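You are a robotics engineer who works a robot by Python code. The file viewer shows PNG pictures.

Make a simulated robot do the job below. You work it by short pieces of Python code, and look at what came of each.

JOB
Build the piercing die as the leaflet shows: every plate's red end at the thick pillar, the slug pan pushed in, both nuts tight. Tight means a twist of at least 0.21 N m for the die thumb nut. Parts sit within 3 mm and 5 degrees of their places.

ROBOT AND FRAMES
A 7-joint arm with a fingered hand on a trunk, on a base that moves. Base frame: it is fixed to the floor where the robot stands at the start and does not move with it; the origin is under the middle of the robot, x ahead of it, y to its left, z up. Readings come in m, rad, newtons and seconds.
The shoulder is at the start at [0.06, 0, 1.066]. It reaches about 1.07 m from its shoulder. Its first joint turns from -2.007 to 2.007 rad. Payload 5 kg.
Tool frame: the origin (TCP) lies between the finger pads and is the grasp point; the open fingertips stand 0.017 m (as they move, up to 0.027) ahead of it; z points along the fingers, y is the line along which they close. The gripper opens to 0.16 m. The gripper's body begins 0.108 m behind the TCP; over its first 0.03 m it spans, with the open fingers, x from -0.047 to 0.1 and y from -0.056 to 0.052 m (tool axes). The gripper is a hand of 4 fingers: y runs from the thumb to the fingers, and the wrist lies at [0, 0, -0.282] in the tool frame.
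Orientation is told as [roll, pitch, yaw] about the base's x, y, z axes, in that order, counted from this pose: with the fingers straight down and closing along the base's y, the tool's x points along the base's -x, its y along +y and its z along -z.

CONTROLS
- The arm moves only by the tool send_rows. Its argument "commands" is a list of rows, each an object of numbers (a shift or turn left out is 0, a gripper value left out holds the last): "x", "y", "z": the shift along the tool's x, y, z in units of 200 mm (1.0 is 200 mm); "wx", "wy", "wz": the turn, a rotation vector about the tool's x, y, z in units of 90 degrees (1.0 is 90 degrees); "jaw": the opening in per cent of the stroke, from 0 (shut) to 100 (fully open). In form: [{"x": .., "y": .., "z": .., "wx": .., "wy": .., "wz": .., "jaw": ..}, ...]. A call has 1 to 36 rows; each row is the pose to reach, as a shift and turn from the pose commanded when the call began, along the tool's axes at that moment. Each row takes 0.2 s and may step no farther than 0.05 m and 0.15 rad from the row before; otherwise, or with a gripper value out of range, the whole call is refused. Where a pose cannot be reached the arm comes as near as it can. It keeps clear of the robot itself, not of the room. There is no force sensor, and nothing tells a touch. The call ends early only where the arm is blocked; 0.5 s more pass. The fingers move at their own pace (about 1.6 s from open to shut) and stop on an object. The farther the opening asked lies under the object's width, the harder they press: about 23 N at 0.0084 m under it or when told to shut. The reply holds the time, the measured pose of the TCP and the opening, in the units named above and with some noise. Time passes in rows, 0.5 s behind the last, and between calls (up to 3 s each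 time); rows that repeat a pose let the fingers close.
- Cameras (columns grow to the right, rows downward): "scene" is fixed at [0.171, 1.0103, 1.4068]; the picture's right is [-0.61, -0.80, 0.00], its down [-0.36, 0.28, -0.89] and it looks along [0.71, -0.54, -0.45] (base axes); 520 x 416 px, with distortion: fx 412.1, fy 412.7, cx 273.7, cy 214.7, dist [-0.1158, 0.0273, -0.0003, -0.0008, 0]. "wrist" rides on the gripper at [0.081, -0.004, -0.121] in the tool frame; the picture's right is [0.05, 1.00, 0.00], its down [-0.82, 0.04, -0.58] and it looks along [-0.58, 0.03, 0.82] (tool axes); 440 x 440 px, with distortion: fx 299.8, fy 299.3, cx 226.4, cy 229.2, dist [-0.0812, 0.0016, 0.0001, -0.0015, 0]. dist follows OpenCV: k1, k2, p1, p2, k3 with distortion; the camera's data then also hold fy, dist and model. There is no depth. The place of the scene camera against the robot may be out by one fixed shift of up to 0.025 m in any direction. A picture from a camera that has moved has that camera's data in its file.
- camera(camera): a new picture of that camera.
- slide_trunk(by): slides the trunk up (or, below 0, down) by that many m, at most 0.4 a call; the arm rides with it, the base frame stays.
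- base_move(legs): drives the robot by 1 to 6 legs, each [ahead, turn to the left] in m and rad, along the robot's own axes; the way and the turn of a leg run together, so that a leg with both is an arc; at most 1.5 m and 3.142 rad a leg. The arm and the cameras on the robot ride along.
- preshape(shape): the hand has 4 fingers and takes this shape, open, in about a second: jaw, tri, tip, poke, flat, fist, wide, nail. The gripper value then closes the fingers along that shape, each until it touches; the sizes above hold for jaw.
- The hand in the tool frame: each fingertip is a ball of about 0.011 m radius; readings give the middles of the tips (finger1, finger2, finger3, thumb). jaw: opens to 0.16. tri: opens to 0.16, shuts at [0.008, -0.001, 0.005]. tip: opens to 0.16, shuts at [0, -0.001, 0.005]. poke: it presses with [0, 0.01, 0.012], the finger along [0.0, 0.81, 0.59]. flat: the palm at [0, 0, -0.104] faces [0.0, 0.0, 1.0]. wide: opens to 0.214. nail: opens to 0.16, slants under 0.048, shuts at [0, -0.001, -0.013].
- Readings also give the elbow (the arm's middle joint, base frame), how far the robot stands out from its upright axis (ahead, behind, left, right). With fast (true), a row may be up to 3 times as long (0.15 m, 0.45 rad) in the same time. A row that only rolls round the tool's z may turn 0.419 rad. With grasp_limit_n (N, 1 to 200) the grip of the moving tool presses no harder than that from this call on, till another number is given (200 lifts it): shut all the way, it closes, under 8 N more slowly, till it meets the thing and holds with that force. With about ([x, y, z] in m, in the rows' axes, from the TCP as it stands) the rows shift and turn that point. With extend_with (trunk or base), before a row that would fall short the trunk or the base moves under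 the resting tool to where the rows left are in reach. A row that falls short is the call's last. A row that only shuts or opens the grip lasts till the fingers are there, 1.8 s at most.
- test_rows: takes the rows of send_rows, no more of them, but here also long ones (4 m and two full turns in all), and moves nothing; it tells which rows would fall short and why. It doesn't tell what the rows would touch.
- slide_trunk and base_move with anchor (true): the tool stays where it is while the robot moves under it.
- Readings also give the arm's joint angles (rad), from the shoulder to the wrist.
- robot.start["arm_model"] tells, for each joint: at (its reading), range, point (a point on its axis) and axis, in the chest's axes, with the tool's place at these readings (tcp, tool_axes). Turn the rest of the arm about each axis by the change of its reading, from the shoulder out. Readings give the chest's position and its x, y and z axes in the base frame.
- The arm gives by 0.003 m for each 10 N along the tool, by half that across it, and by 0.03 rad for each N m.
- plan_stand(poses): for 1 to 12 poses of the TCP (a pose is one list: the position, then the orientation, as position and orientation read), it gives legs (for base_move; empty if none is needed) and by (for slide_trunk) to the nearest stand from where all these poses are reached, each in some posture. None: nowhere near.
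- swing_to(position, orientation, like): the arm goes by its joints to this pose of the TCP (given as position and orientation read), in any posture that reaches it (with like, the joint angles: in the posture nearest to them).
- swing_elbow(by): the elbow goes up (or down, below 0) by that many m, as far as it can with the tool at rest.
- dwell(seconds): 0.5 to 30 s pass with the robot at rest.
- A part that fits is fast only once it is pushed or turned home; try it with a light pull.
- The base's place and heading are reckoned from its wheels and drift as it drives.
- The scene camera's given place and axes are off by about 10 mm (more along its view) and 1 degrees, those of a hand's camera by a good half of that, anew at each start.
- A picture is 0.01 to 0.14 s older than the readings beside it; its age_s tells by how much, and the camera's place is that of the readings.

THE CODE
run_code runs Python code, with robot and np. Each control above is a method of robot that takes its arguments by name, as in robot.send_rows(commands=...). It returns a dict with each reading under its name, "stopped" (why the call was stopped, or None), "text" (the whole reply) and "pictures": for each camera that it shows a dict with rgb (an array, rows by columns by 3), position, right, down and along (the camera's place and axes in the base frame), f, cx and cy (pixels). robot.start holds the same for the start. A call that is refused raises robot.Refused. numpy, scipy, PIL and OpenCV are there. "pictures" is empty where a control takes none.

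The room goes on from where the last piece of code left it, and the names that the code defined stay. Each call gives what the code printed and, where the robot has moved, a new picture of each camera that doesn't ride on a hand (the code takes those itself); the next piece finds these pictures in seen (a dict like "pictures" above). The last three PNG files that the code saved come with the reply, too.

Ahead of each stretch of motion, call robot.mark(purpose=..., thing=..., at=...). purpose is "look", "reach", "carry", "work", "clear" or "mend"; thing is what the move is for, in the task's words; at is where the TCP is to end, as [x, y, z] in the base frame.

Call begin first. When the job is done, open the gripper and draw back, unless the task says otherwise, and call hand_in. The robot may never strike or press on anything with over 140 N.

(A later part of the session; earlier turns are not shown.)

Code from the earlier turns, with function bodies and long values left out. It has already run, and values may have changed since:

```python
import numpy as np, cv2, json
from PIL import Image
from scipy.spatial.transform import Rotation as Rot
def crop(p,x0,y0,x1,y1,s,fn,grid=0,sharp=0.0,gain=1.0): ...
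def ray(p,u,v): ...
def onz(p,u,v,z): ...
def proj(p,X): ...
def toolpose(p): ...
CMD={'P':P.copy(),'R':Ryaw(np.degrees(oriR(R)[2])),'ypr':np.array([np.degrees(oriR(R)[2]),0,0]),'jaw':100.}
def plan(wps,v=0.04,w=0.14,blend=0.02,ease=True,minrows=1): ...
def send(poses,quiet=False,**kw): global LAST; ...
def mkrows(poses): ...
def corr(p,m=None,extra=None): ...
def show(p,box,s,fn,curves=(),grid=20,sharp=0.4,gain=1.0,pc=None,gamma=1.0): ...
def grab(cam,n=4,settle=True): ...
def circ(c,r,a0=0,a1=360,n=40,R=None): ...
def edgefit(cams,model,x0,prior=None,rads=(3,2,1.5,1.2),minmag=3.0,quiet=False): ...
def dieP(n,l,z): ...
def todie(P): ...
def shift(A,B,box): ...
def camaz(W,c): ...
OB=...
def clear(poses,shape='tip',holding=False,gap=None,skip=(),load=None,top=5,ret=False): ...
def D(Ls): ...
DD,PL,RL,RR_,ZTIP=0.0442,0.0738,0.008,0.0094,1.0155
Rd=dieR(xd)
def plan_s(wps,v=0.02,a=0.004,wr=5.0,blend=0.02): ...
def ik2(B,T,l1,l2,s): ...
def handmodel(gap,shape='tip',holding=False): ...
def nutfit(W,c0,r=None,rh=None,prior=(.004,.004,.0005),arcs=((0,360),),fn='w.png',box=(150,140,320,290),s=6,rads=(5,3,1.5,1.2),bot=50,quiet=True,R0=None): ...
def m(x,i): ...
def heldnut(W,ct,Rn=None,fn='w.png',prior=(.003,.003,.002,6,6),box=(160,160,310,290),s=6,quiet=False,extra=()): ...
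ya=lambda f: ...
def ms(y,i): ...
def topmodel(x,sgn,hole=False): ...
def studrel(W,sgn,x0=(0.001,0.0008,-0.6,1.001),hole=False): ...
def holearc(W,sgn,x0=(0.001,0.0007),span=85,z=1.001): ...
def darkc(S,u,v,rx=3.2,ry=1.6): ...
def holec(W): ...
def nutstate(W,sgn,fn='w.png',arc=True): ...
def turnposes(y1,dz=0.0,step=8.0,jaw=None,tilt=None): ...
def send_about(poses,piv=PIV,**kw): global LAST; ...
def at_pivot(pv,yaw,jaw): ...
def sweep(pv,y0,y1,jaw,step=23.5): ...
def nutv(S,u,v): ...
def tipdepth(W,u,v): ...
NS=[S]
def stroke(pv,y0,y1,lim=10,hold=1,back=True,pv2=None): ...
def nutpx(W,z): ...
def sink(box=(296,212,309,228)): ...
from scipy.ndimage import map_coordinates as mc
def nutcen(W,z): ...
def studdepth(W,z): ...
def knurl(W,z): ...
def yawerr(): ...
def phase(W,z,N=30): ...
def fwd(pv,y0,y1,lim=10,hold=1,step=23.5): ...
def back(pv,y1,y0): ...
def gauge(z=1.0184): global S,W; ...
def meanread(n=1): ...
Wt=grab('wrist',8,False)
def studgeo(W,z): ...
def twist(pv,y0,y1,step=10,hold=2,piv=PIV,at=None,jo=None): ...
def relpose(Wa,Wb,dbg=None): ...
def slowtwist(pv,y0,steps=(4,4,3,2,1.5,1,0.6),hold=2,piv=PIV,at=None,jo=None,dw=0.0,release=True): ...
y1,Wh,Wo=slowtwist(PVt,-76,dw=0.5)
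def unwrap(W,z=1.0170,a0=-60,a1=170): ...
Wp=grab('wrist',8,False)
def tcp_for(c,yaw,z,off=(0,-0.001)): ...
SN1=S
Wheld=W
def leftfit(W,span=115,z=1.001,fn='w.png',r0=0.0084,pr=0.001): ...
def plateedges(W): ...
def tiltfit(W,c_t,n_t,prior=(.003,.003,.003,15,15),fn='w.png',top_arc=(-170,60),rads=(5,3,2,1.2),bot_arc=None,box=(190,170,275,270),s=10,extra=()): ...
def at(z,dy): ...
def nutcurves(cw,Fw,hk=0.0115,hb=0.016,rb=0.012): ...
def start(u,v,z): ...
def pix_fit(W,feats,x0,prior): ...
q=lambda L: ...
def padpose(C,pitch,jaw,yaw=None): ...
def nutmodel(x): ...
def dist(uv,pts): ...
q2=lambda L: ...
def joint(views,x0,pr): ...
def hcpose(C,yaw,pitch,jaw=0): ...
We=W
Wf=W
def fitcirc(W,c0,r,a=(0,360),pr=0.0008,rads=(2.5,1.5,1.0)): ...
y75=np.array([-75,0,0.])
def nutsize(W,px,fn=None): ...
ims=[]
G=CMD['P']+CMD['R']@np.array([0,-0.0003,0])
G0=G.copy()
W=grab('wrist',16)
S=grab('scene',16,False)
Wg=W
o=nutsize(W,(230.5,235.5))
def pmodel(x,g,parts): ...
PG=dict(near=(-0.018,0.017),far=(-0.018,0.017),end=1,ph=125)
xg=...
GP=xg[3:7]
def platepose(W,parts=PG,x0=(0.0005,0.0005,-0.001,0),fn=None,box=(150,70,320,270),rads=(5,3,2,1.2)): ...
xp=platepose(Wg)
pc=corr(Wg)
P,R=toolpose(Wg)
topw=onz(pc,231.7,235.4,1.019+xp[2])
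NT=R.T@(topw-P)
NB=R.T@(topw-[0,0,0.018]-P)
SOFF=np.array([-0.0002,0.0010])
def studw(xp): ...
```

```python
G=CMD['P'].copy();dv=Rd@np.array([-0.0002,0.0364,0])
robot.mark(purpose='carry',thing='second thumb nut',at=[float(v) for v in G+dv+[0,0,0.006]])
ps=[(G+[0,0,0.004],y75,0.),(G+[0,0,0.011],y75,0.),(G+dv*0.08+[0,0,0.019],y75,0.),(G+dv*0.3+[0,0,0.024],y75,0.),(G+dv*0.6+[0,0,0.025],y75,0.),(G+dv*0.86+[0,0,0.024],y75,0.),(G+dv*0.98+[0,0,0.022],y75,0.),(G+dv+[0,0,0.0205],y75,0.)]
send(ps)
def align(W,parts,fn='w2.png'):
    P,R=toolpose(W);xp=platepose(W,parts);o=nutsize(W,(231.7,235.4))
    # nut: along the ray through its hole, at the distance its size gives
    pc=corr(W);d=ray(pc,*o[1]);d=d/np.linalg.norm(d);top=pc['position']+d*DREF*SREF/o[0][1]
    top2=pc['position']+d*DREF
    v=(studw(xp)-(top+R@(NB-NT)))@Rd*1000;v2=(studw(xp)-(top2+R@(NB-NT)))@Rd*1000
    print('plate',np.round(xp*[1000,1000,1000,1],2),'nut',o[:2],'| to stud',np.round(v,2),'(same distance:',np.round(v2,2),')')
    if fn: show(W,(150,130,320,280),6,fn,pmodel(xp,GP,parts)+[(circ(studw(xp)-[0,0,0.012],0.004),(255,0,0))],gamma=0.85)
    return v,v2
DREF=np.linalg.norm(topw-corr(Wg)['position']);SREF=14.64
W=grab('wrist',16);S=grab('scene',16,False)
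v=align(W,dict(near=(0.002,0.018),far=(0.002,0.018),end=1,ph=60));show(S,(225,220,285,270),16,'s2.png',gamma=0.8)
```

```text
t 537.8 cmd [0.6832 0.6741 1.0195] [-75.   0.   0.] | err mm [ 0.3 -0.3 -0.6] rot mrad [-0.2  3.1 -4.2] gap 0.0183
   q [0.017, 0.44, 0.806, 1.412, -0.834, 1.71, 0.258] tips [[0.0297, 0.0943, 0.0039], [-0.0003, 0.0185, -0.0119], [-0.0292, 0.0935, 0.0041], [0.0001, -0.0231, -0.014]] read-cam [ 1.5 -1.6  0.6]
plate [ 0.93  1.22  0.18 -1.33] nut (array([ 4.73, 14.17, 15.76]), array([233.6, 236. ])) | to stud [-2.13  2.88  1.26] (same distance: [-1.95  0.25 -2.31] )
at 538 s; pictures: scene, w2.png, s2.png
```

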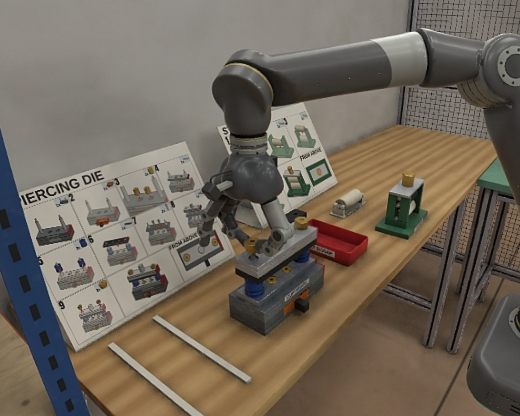

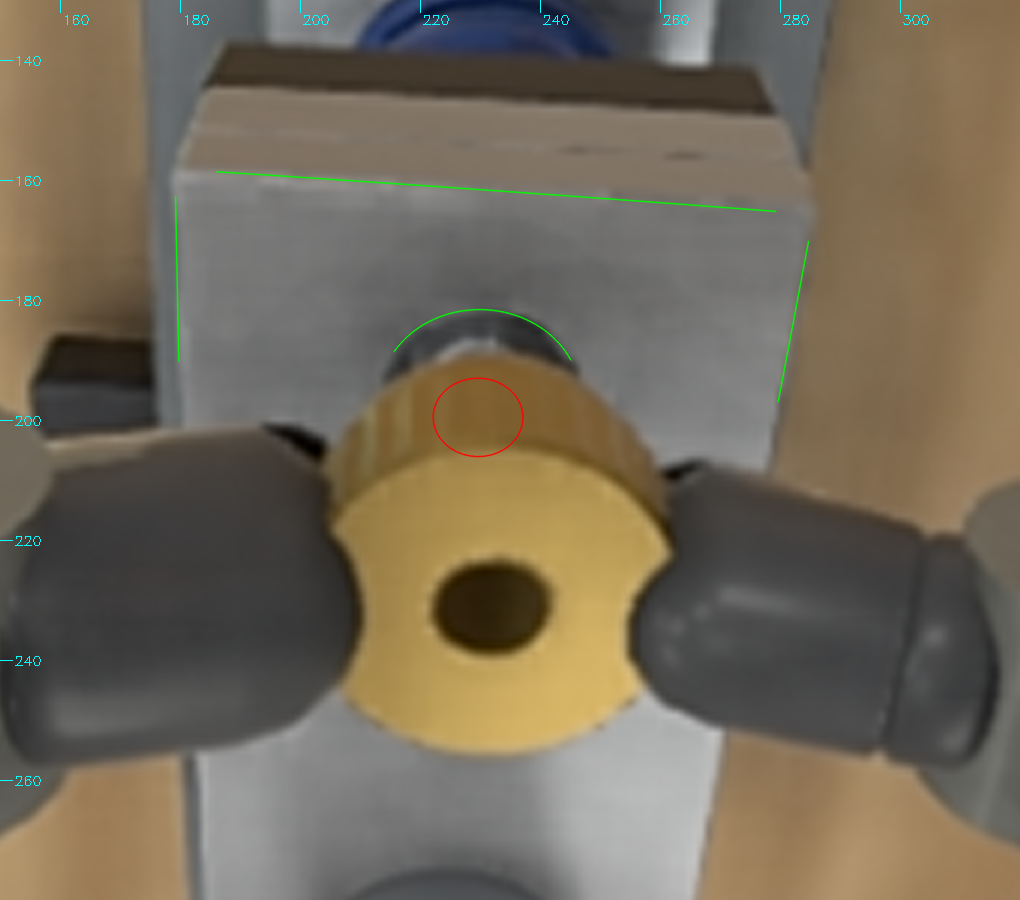

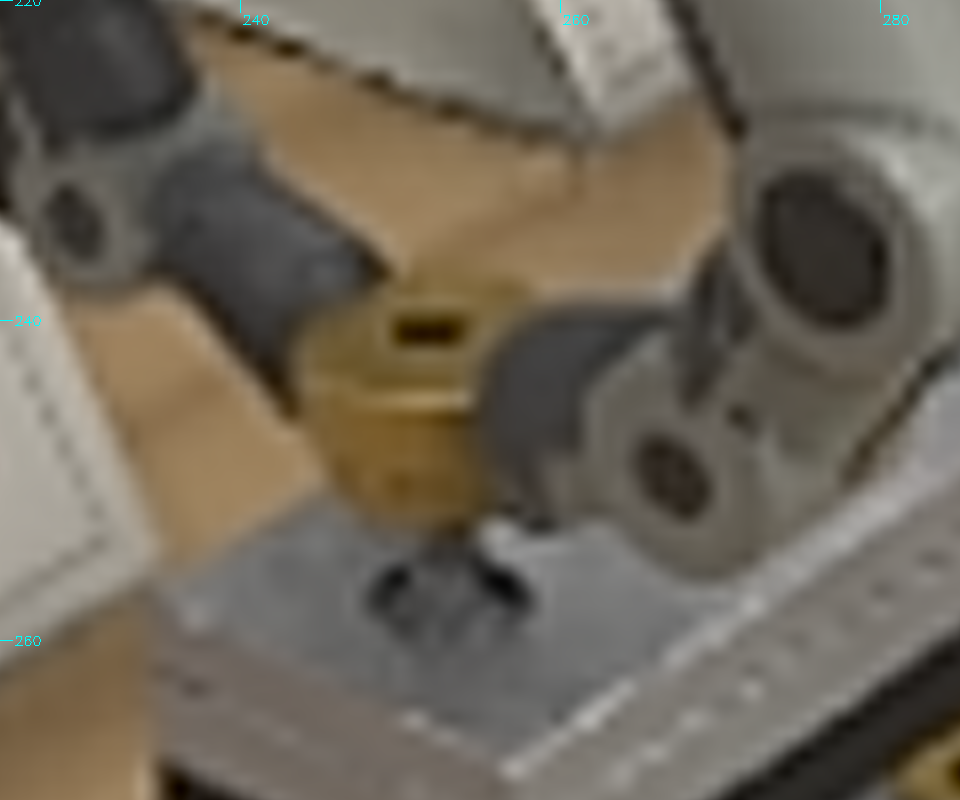

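```python
def align(W,parts,px=(232.2,231.2),fn='w2.png'):
    P,R=toolpose(W);xp=platepose(W,parts);o=nutsize(W,px);o=nutsize(W,o[1])
    pc=corr(W);d=ray(pc,*o[1]);d=d/np.linalg.norm(d);top=pc['position']+d*DREF*SREF/o[0][1]
    v=(studw(xp)-(top+R@(NB-NT)))@Rd*1000
    print('plate',np.round(xp*[1000,1000,1000,1],2),'nut',o[:2],'top in tool',np.round(R.T@(top-P)*1000,2),'| bottom to stud tip',np.round(v,2))
    if fn: show(W,(170,150,300,270),8,fn,pmodel(xp,GP,parts)+[(circ(studw(xp)-[0,0,0.017],0.004),(255,0,0)),circ(top,0.0044),circ(top,0.01383),circ(top-[0,0,0.012],0.0148,0,180)],gamma=0.85)
    return v,top
PH=dict(near=(0.002,0.018),far=(0.002,0.018),end=1,ph=60)
Wi=W;Si=S
v,top=align(W,PH)
c,Ro,ctn=heldnut(W,np.array([0,-0.0008,-0.0153]),fn=None)
c,Ro,ctn=heldnut(Wheld,np.array([0,-0.0008,-0.0153]),fn=None)
c,Ro,ctn=heldnut(Wf,np.array([0,-0.0006,-0.0133]),fn=None)
```

```text
plate [ 0.93  1.22  0.18 -1.33] nut (array([ 4.5 , 14.35, 15.48]), array([231.8, 231.4])) top in tool [  1.03  -0.86 -16.14] | bottom to stud tip [-1.15  0.2   1.1 ]
nut top [0.0021 0.0735 1.0324] in tool [-0.0013 -0.0006 -0.0134] axis in tool deg [0.9 1.3] axis die deg [1.5 0.9]
nut top [ 0.1602 -0.3413  0.9203] in tool [ 0.0008 -0.0012 -0.0157] axis in tool deg [1.4 1.3] axis die deg [-0.9 -1.7]
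nut top [0.0015 0.0375 1.0154] in tool [-0.0026 -0.0004 -0.0107] axis in tool deg [0.2 0.1] axis die deg [0.2 0.1]
at 538 s; pictures: w2.png
```

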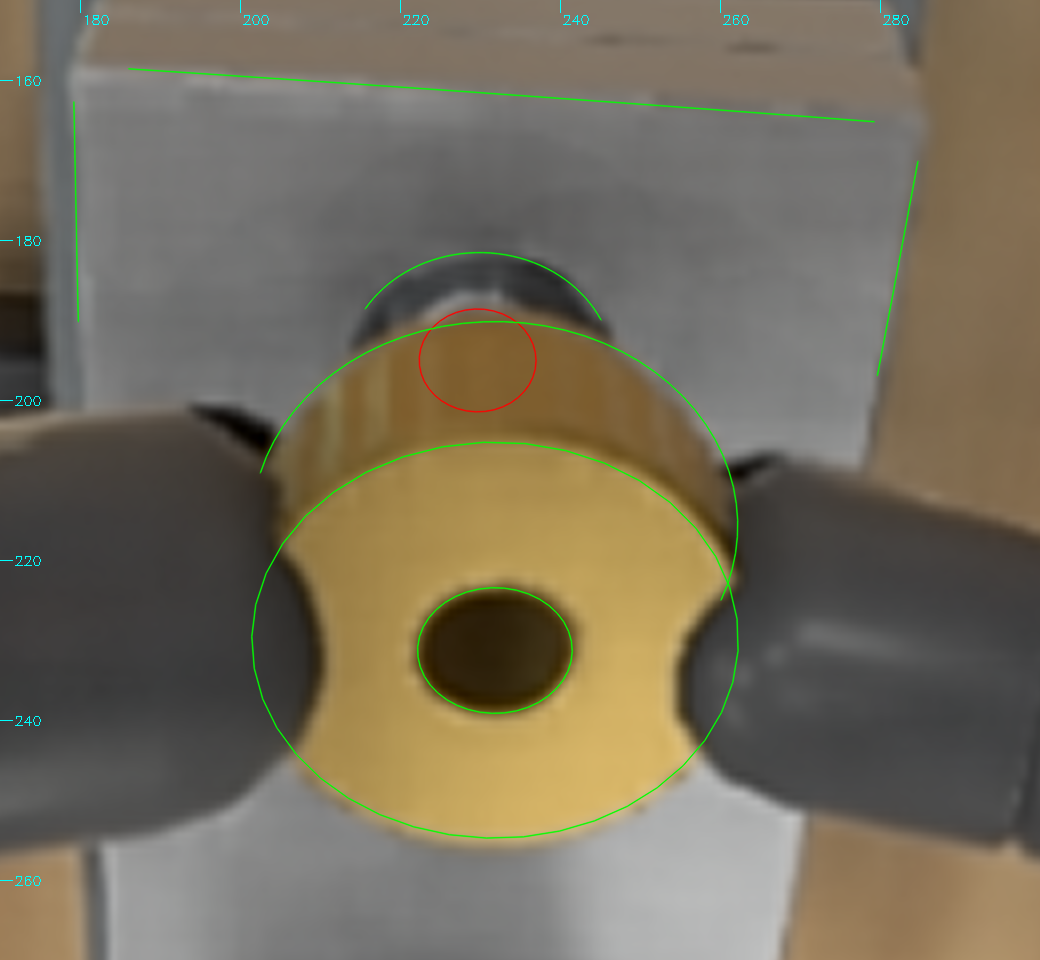

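```python
T=CMD['P']+Rd@np.array([-0.0011,0.0002,0])
send([(T,y75,0.),(T+[0,0,-0.0015],y75,0.),(T+[0,0,-0.003],y75,0.)])
W=grab('wrist',16);S=grab('scene',16,False)
v,top=align(W,dict(near=(0.003,0.018),far=(0.003,0.018),end=1,ph=45));c,Ro,ctn=heldnut(W,np.array([0,-0.0008,-0.0153]),fn=None)
print('scene',shift(Si,S,(246,238,258,252)));show(S,(225,220,285,270),16,'s2.png',gamma=0.8)
```

```text
t 538.9 cmd [0.6821 0.674  1.0165] [-75.   0.   0.] | err mm [ 0.5 -0.7  0.3] rot mrad [-0.4  3.8 -4.7] gap 0.0156
   q [0.017, 0.438, 0.808, 1.419, -0.831, 1.703, 0.264] tips [[0.0297, 0.0943, 0.0039], [-0.0004, 0.0127, -0.0146], [-0.0292, 0.0935, 0.0041], [0.0004, -0.0209, -0.0144]] read-cam [0.4 1.1 1.6]
plate [ 0.91  2.37 -0.48 -1.87] nut (array([ 4.34, 13.14, 14.25]), array([231.7, 230.2])) top in tool [-5.79 -0.45 -5.58] | bottom to stud tip [-0.26  5.87 13.8 ]
nut top [0.0009 0.0737 1.0251] in tool [-0.0034 -0.0006 -0.0089] axis in tool deg [-2.9 -3.4] axis die deg [-3.2 -2.9]
scene (array([-10.19,  -6.3 ]), 0.39)
at 540 s; pictures: scene, w2.png, s2.png
```

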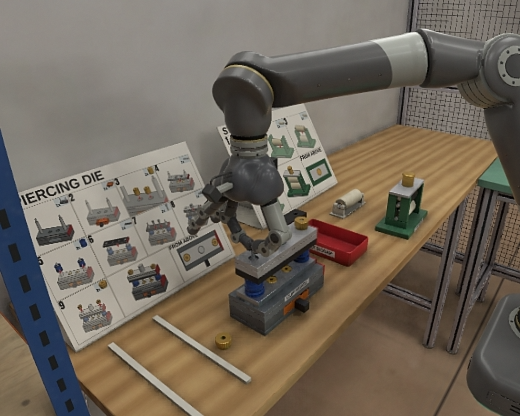

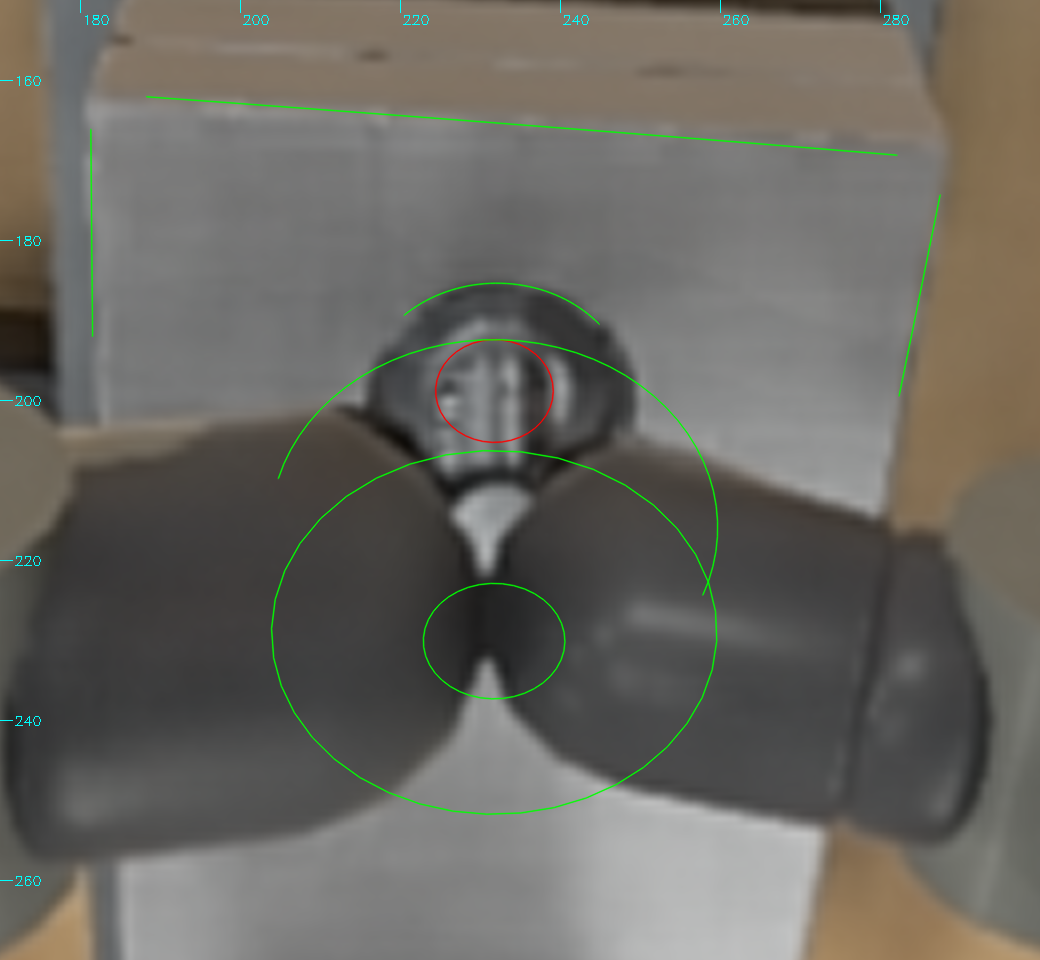

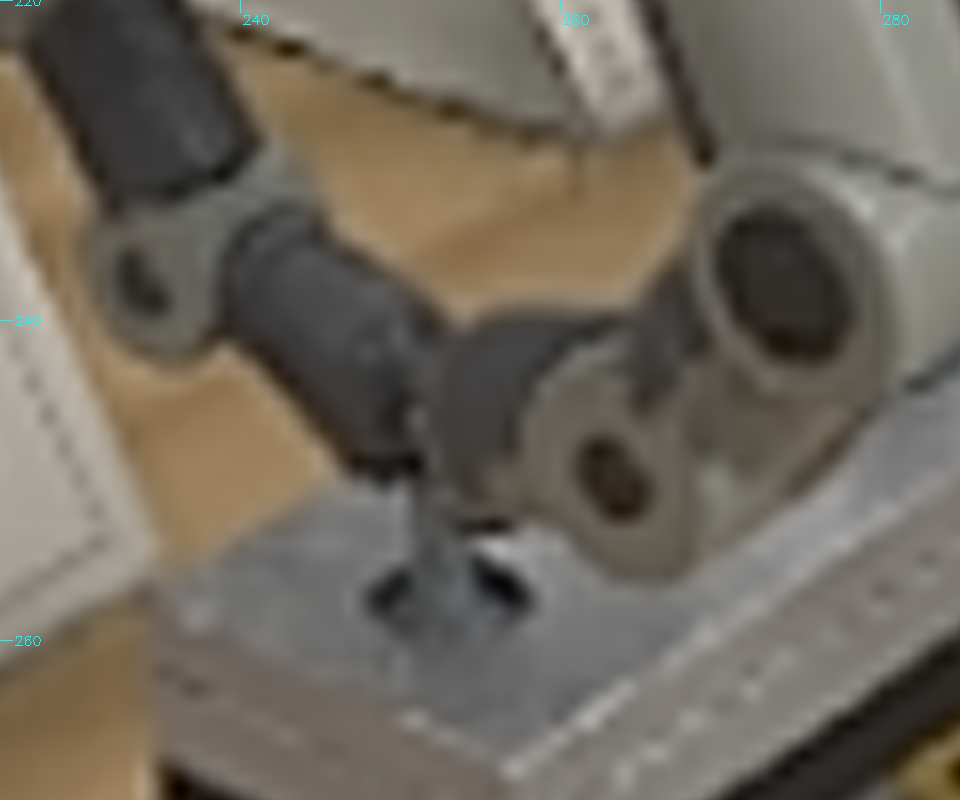

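```python
S=grab('scene',30);S2=grab('scene',30,False)
print('still?',shift(S,S2,(212,330,236,354)),'die',[shift(NS[0],S,b)[0].tolist() for b in((228,290,300,335),(296,280,326,315))],'battens',[shift(SN1,S,b)[0].tolist() for b in((148,310,180,335),(230,365,256,388),(104,338,130,360))])
show(S,(205,323,241,359),26,'s2.png',gamma=0.8,sharp=0.6);show(S,(100,270,330,416),4,'s.png')
W=grab('wrist',8,False);Image.fromarray(np.clip(W['rgb'],0,255).astype(np.uint8)).resize((880,880),Image.LANCZOS).save('w2.png')
c4=onz(corr(S),223,338.5,0.876);print(todie(c4),c4)
for n in('bat1','bat2','die','handle','leaf1','base1','bench'):
    o=OB[n];print(n,np.round(o[1],4),np.round(o[2],4),np.round(np.degrees(np.arctan2(o[3][1,0],o[3][0,0])),1))
```

```text
still? (array([0., 0.]), 1.0) die [[-0.04, 0.02], [-0.1, 0.02]] battens [[0.14, 0.11], [0.13, 0.13], [0.02, 0.05]]
[-0.0039  0.1661  0.876 ] [0.6534 0.7603 0.876 ]
bat1 [0.031  0.1985 0.857 ] [0.125  0.0055 0.007 ] 0.0
bat2 [0.031 0.298 0.857] [0.125  0.0055 0.007 ] 0.0
die [ 0.     -0.0004  0.8818] [0.0442 0.0992 0.0318] 0.0
handle [-0.059  0.     0.867] [0.014 0.008 0.017] 0.0
leaf1 [0.2646 0.141  0.9904] [0.003 0.209 0.15 ] 0.0
base1 [0.284  0.141  0.8565] [0.097  0.209  0.0065] 0.0
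bench [ 0.1505 -0.365   0.8298] [0.2895 0.735  0.0298] 0.0
at 540 s; pictures: s2.png, s.png, w2.png
```

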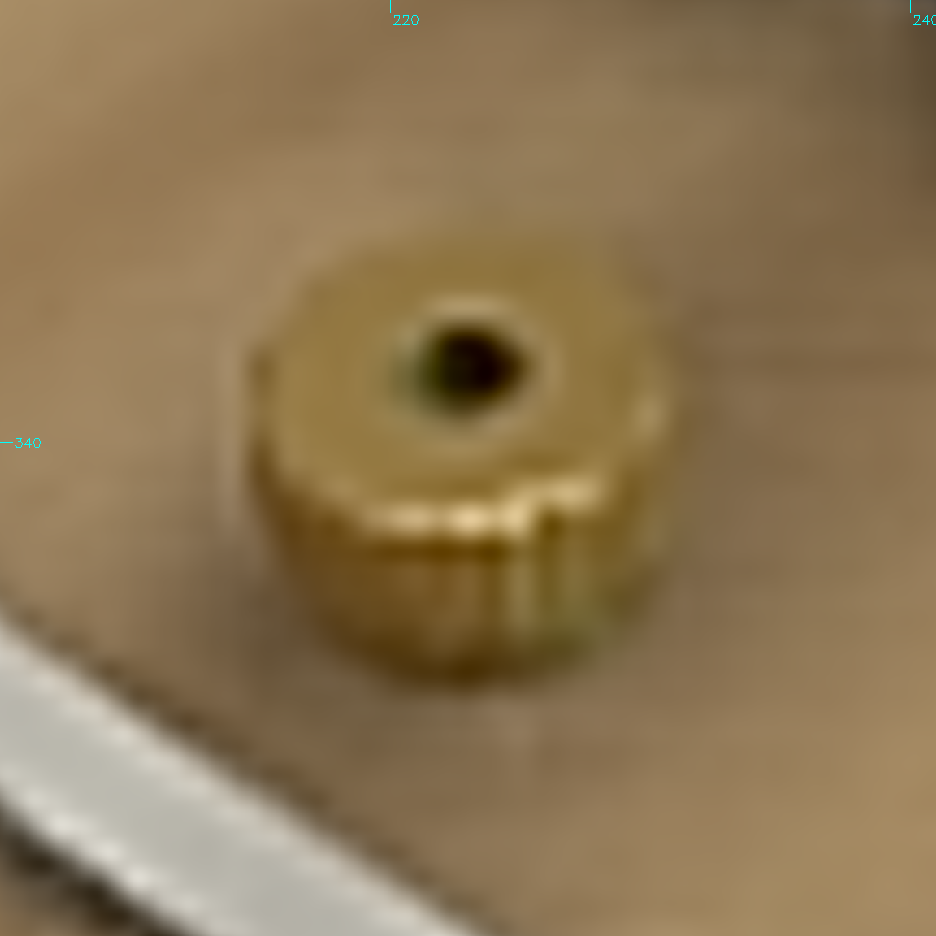

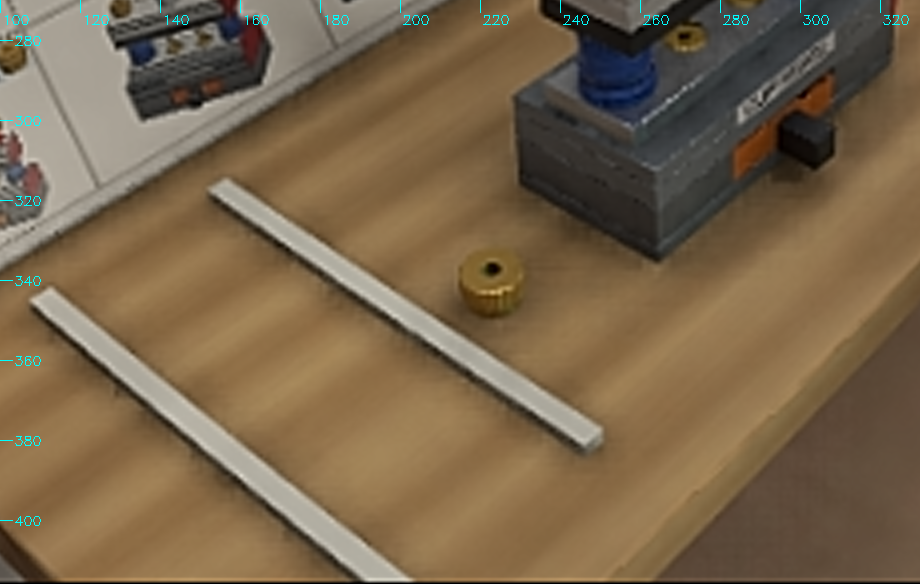

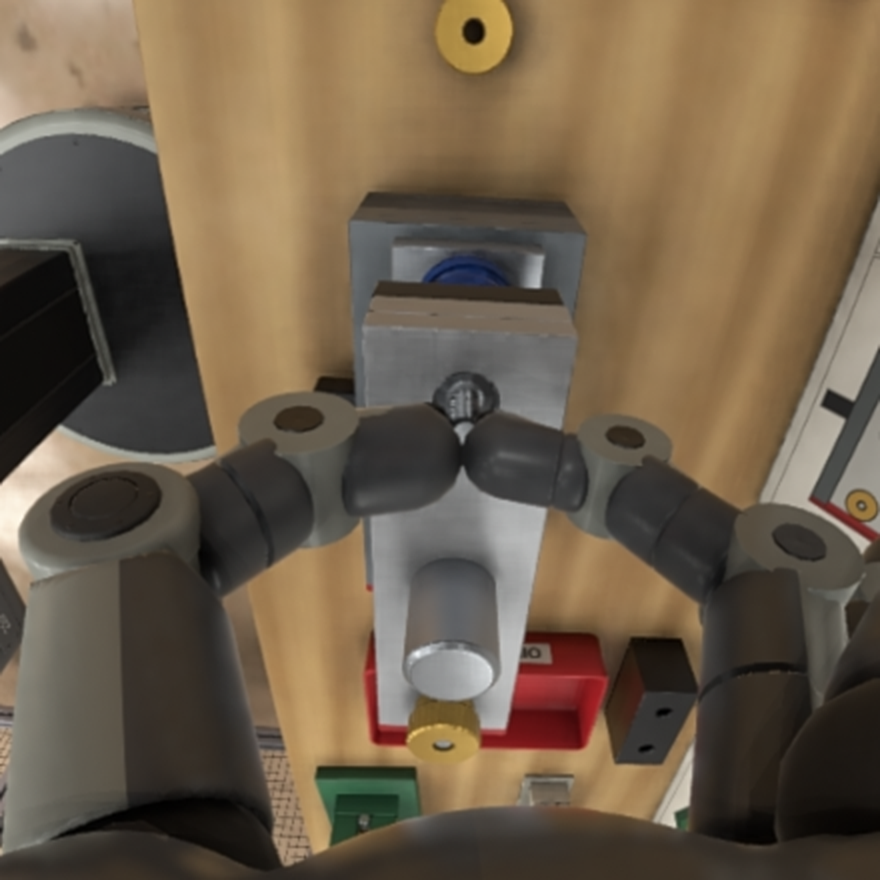

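```python
def darkcen(S,px,rad=3.2,ch=0):
    g=S['rgb'][...,ch].astype(np.float32);u,v=px
    for it in range(4):
        ys,xs=np.mgrid[int(v)-6:int(v)+7,int(u)-7:int(u)+8];sub=g[ys,xs];rr=np.hypot((xs-u)/1.0,(ys-v)/0.6)
        bg=np.median(sub[(rr>rad)&(rr<rad+1.6)]);w=np.clip(bg-sub-6,0,None)*np.clip(rad+0.5-rr,0,1)
        u,v=(w*xs).sum()/w.sum(),(w*ys).sum()/w.sum()
    return np.array([u,v])
# scene pictures: nut lying on the plate (known place), hover, first try
Sf=grab('scene',1,False)
print('hover',darkcen(Si,(251.8,240.6)))
pcs=corr(Si)
for nm,X in(('stud tip',dieP(0.0004,0.0748,1.018)),('plate hole',dieP(0.0006,0.0738,1.001)),('nut on plate',dieP(0.0006,0.0384,1.019))):print(nm,proj(pcs,X[None])[0])
X=dieP(0.0004,0.0748,1.03);J=np.stack([(proj(pcs,(X+Rd[:,k]*0.001)[None])-proj(pcs,X[None]))[0] for k in range(3)],1);print('px per mm (n,l,z)',J)
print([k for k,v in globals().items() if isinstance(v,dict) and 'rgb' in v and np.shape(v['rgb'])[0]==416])
a=crop(SN1,240,240,268,266,30,None,5,0.3,1.0);b=crop(Si,240,234,268,260,30,None,5,0.3,1.0);Image.fromarray(np.hstack([a,b])).save('s2.png')
```

```text
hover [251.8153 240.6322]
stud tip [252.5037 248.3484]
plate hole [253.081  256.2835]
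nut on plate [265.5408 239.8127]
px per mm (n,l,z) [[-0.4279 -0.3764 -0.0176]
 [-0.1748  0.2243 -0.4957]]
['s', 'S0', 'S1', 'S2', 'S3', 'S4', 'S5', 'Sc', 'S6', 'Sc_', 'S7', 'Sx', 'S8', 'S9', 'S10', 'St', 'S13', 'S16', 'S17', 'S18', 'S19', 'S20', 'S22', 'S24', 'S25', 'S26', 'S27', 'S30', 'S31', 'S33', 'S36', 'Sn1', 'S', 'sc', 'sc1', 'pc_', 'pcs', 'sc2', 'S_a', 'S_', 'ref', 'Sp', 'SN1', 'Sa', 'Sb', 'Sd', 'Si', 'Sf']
at 540 s; pictures: s2.png
```

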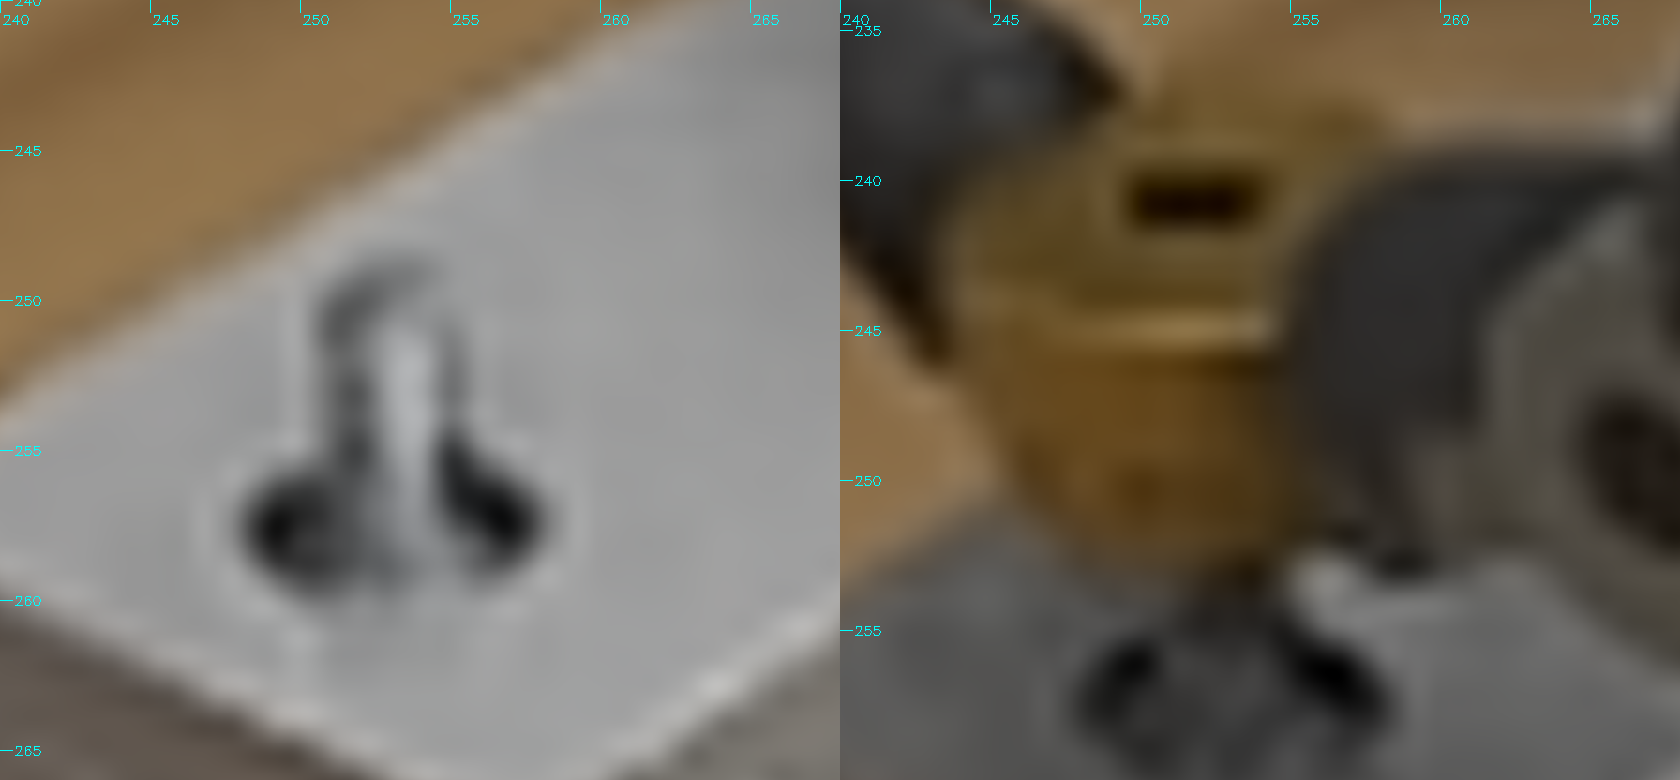

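```python
pc=corr(W);N3=onz(pc,237.2,15.3,0.876);print(todie(N3),todie(onz(corr(S),222.8,337.2-1.0,0.877)))
N3=dieP(-0.003,0.168,0.876);Y3=-90.
H3=tcp_for(N3.copy(),Y3,0.893)
wps=[(CMD['P']+[0,0,0.010]+Rd@np.array([0,0.008,0]),[-76],25),(dieP(-0.002,0.165,1.015),[-84],25),(H3+[0,0,0.05]+Rd@np.array([0,0.003,0]),[Y3],25),(H3,[Y3],25)]
ps=plan(wps,v=0.03,w=0.14,blend=0.03)
OB['nut2']=('c',np.r_[todie(N3)[:2],0.868],0.015,0.009)
clear(ps[1:],'nail',skip=('punchL','punchR'),top=6)
clear([(tcp_for(N3.copy(),Y3,0.860),np.array([Y3,0,0.]),25)],'nail',holding=True,gap=0.04,skip=('punchL','punchR','bench','nut2'),top=6)
print(robot.test_rows(commands=mkrows(ps+[(tcp_for(N3.copy(),Y3,0.858),np.array([Y3,0,0.]),25)]))['text'])
print(np.round([todie(p[0]) for p in ps],3).tolist(),[round(p[2]) for p in ps])
```

```text
[0.0006 0.1656 0.876 ] [-0.0003  0.1629  0.877 ]
clear: [('top', 20, 'palm', 7), ('nut2', 21, 'thumb', 7), ('black', 22, 'f3', 7), ('bat1', 33, 'thumb', 7), ('bench', 35, 'f2', 7), ('die', 36, 'f3', 7)] rows 8
clear: [('bat1', 5, 'thumb', 0), ('die', 14, 'f3c', 0), ('top', 17, 'palm', 0), ('black', 17, 'palm', 0), ('strip', 24, 'f3c', 0), ('spring1', 28, 'palm', 0)] rows 1
every row is in reach
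fingertips at the last pose, as now bent (base frame): [[0.779, 0.792, 0.873], [0.664, 0.762, 0.87], [0.78, 0.732, 0.873], [0.642, 0.762, 0.873]]
[[0.001, 0.087, 1.024], [0.0, 0.113, 1.022], [-0.001, 0.139, 1.019], [-0.002, 0.161, 1.006], [-0.002, 0.168, 0.981], [-0.002, 0.169, 0.955], [-0.002, 0.17, 0.928], [-0.002, 0.168, 0.902], [-0.002, 0.168, 0.893]] [21, 25, 25, 25, 25, 25, 25, 25, 25]
at 540 s; pictures: scene
```

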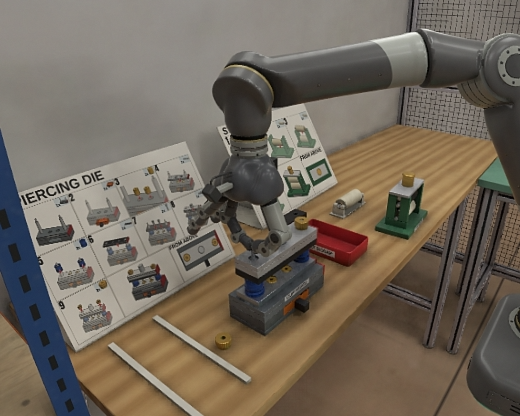

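```python
N3=dieP(0.0003,0.165,0.876);H3=tcp_for(N3.copy(),Y3,0.890)
robot.mark(purpose='mend',thing='second thumb nut',at=[float(H3[0]),float(H3[1]),0.860])
P0=CMD['P'].copy();sv=dict(CMD)
first=[(P0+[0,0,0.006],y75,25.)]
CMD.update(P=P0+[0,0,0.006],jaw=25.)
wps=[(P0+[0,0,0.012]+Rd@np.array([0,0.02,0]),[-77],25),(dieP(0,0.168,1.012),[-85],25),(H3+[0,0,0.05]+Rd@np.array([0,0.004,0]),[Y3],25),(H3,[Y3],25)]
ps=first+plan_s(wps,v=0.03,a=0.009,blend=0.03);CMD.update(sv)
clear(ps[1:],'nail',skip=('punchL','punchR'),top=5)
send(ps,grasp_limit_n=6)
W=grab('wrist',12);S=grab('scene',12,False)
c2=nutfit(W,N3,fn='w.png',prior=(.005,.005,.0005),rads=(8,5,3,1.5,1.2))
Image.fromarray(np.clip(W['rgb'],0,255).astype(np.uint8)).resize((880,880),Image.LANCZOS).save('w2.png')
show(S,(150,250,290,390),6,'s.png')
```

```text
clear: [('top', 16, 'palm', 9), ('nut2', 17, 'thumb', 9), ('black', 20, 'f3', 9), ('pilL', 24, 'thumb', 0), ('bench', 32, 'f2', 9)] rows 10
t 542.2 cmd [0.6587 0.7603 0.89  ] [-90.   0.   0.] | err mm [ 0.4 -1.3 -1.7] rot mrad [-6.  -1.1  1.1] gap 0.0397
   q [-0.188, 0.665, 0.757, 1.438, -0.888, 1.457, 0.826] tips [[0.0295, 0.1245, -0.0153], [0.0003, 0.0316, -0.0114], [-0.0298, 0.125, -0.0155], [-0.0003, -0.0333, -0.0136]] read-cam [ 1.8 -1.2  0.5]
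nut [0.0001 0.164  0.8749] in tool [ 0.0003 -0.0014  0.0134]
at 542 s; pictures: scene, w.png, w2.png, s.png
```

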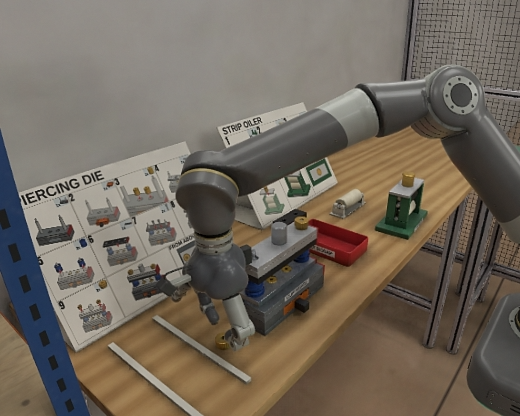

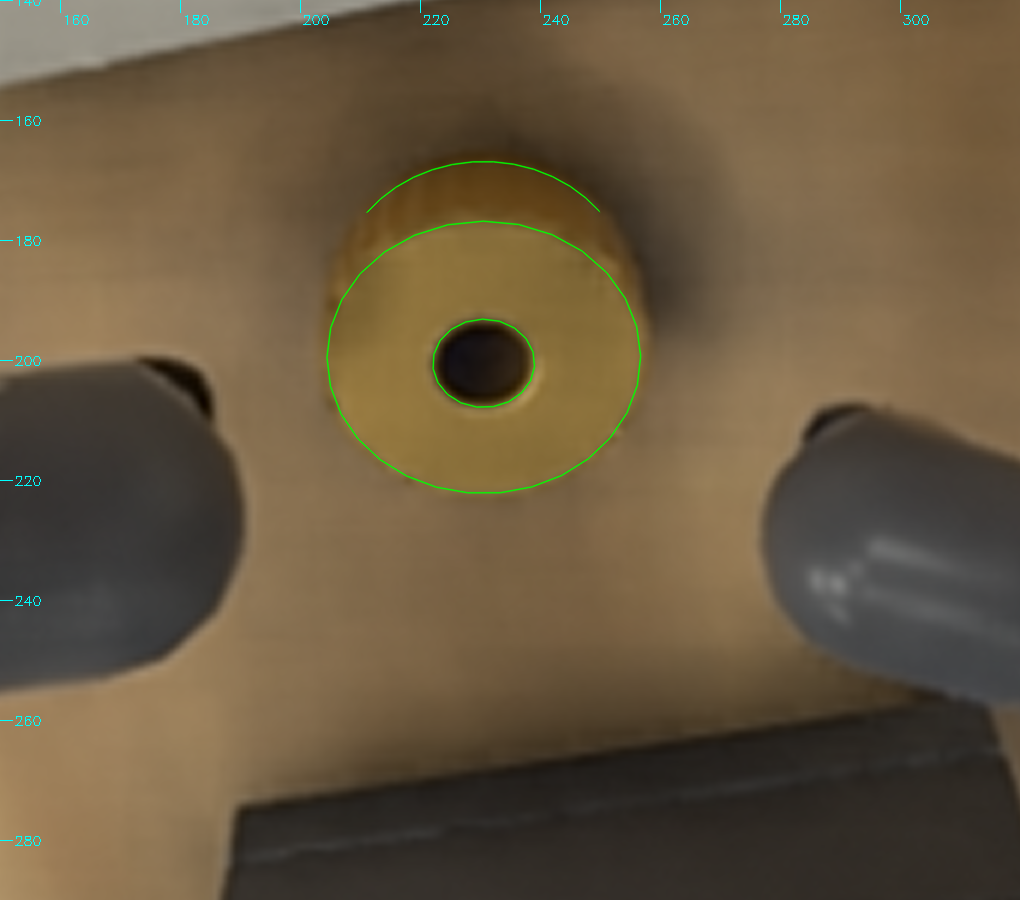

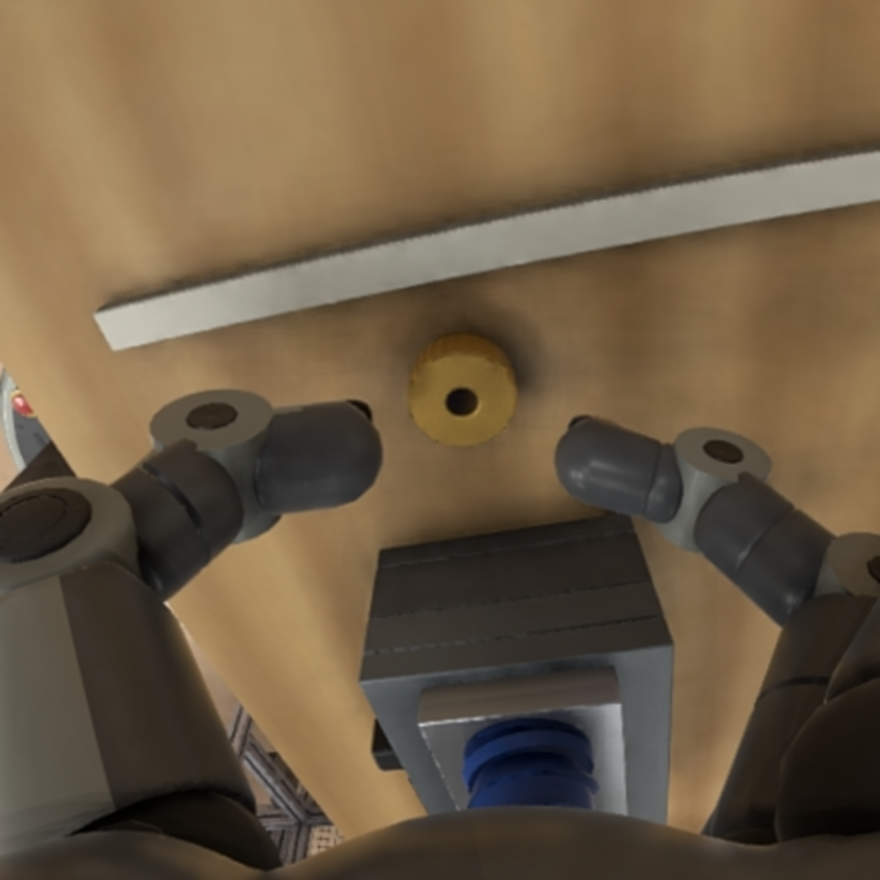

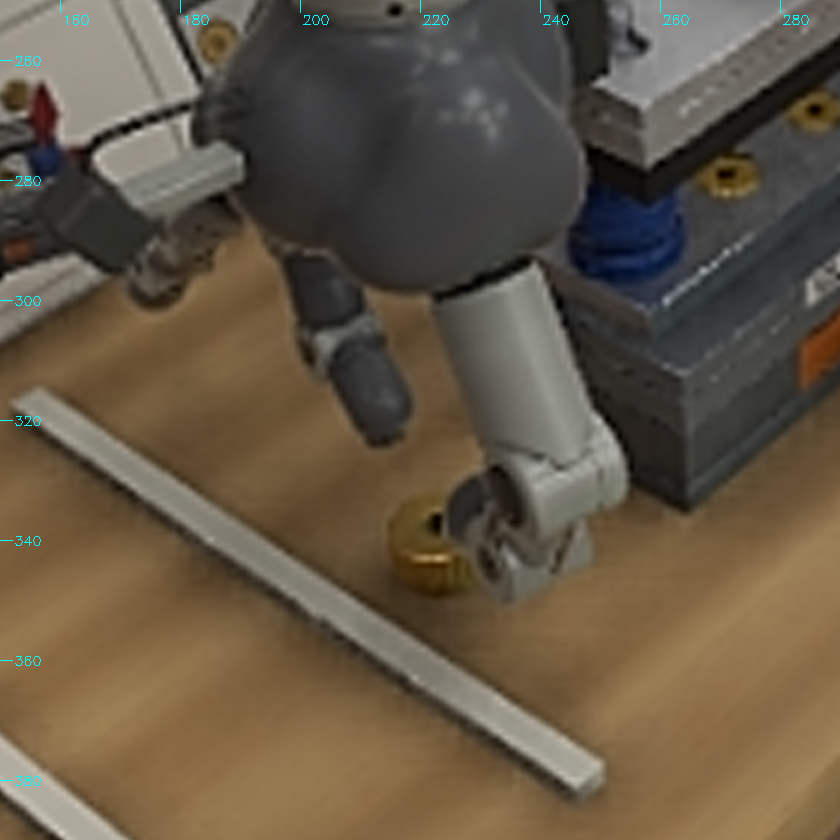

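```python
y90=np.array([Y3,0,0.])
T=CMD['P']+CMD['R']@np.array([0.0005,-0.0003,0]);T[2]=0.8608
send(plan_s([(T,[Y3],25)],v=0.010,a=0.003))
W=grab('wrist',12);print(nutsize(W,(231,234))[:3])
show(W,(170,170,300,280),7,'w2.png',gamma=0.8)
```

```text
t 543.8 cmd [0.6584 0.7608 0.8608] [-90.   0.   0.] | err mm [ 0.6  0.1 -1.1] rot mrad [-5.4  0.   1.5] gap 0.0397
   q [-0.201, 0.696, 0.742, 1.463, -0.887, 1.391, 0.867] tips [[0.0295, 0.1245, -0.0153], [0.0003, 0.0316, -0.0114], [-0.0298, 0.125, -0.0155], [-0.0003, -0.0333, -0.0136]] read-cam [1.  0.2 2.2]
(array([ 4.27, 14.07, 14.26]), array([231.3, 237.4]), np.float64(0.8597))
at 544 s; pictures: scene, w2.png
```

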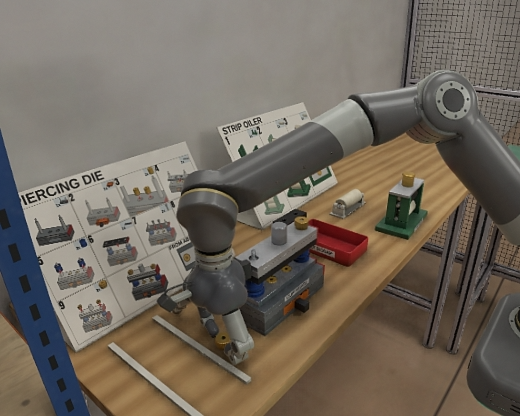

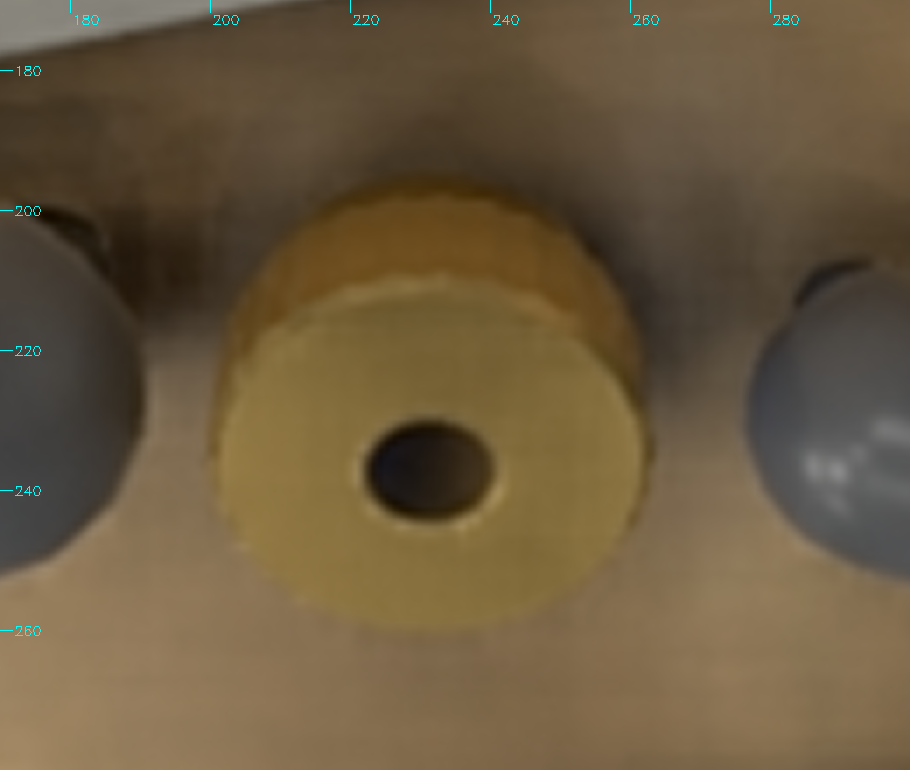

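```python
def widths(W,px):
    g=W['rgb'].astype(np.float32);u,v=px;us=np.arange(-45,45,0.05)
    prof=np.stack([np.mean([mc(g[...,c],[v+dv+us*0.04,u+us],order=1) for dv in(-6,-4,-2,0)],0) for c in range(3)],1)
    ch=prof[:,2]/prof[:,:2].mean(1)   # blue share: low on brass
    out=[]
    for sg in(-1,1):
        i=(us*sg>20)&(us*sg<37);x=us[i]*sg;y=ch[i];o=np.argsort(x);x,y=x[o],y[o]
        lo=np.median(y[x<25]);hi=np.median(y[x>35]);k=np.where(y<(lo+hi)/2)[0].max();out.append(x[k])
    return np.round(out,2),round(sum(out),2)
for nm,Wk,px in(('plate open (top -14.2)',Wf,(232.2,230.2)),('nut1 open',Wo,(231.4,230.6)),('now',W,(231.3,237.3))): print(nm,widths(Wk,px))
P,R=toolpose(W);pc=corr(W)
for z in(0.874,0.876,0.878,0.880): print(z,np.round(R.T@(onz(pc,231.3,237.3,z)-P)*1000,1),np.round(todie(onz(pc,231.3,237.3,z))*1000,1))
S=grab('scene',16,False);show(S,(200,310,250,360),18,'s.png',gamma=0.8)
```

```text
plate open (top -14.2) (array([31.5, 31.4]), np.float64(62.9))
nut1 open (array([31.5 , 32.05]), np.float64(63.55))
now (array([31.75, 32.05]), np.float64(63.8))
0.874 [ -3.7  -0.8 -14.2] [ -0.  161.9 874. ]
0.876 [ -2.3  -0.9 -16.3] [  0.3 163.4 876. ]
0.878 [ -0.8  -1.  -18.3] [  0.6 164.9 878. ]
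0.88 [  0.7  -1.1 -20.3] [  0.9 166.4 880. ]
at 544 s; pictures: s.png
```

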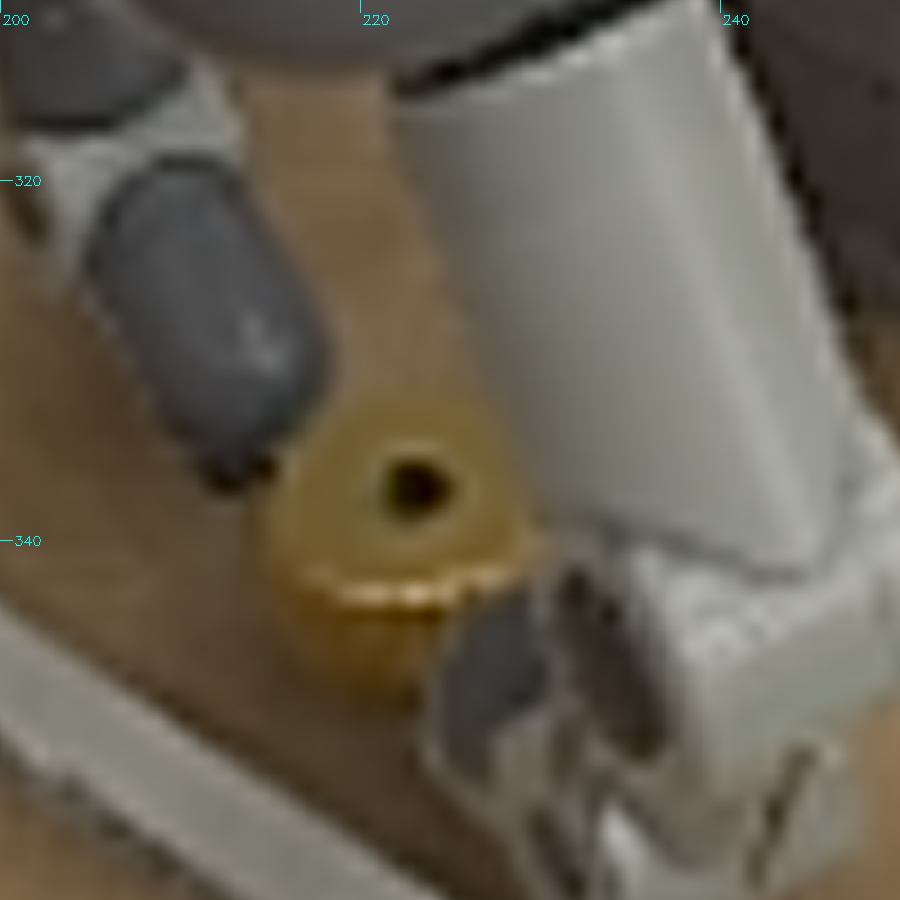

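```python
G=CMD['P']+CMD['R']@np.array([-0.0027,0.0002,0.0018]);JG=14.5
send([((CMD['P']+G)/2,y90,25.),(G,y90,25.),(G,y90,25.),(G,y90,JG),(G,y90,JG)],grasp_limit_n=6)
W=grab('wrist',12);o=nutsize(W,(231,234));print(o[:3])
show(W,(170,170,300,280),7,'w2.png',gamma=0.8)
```

```text
t 545.9 cmd [0.6586 0.7581 0.859 ] [-90.   0.   0.] | err mm [0.9 1.4 0.7] rot mrad [-5.6 -3.6  2.9] gap 0.0264
   q [-0.194, 0.691, 0.742, 1.477, -0.883, 1.381, 0.874] tips [[0.0302, 0.1174, -0.009], [-0.0001, 0.0223, -0.0124], [-0.0311, 0.1181, -0.0092], [0.0, -0.0266, -0.0142]] read-cam [-0.6 -0.4 -0.1]
(array([ 4.38, 14.27, 14.67]), array([230.9, 234.9]), np.float64(0.8597))
at 546 s; pictures: scene, w2.png
```

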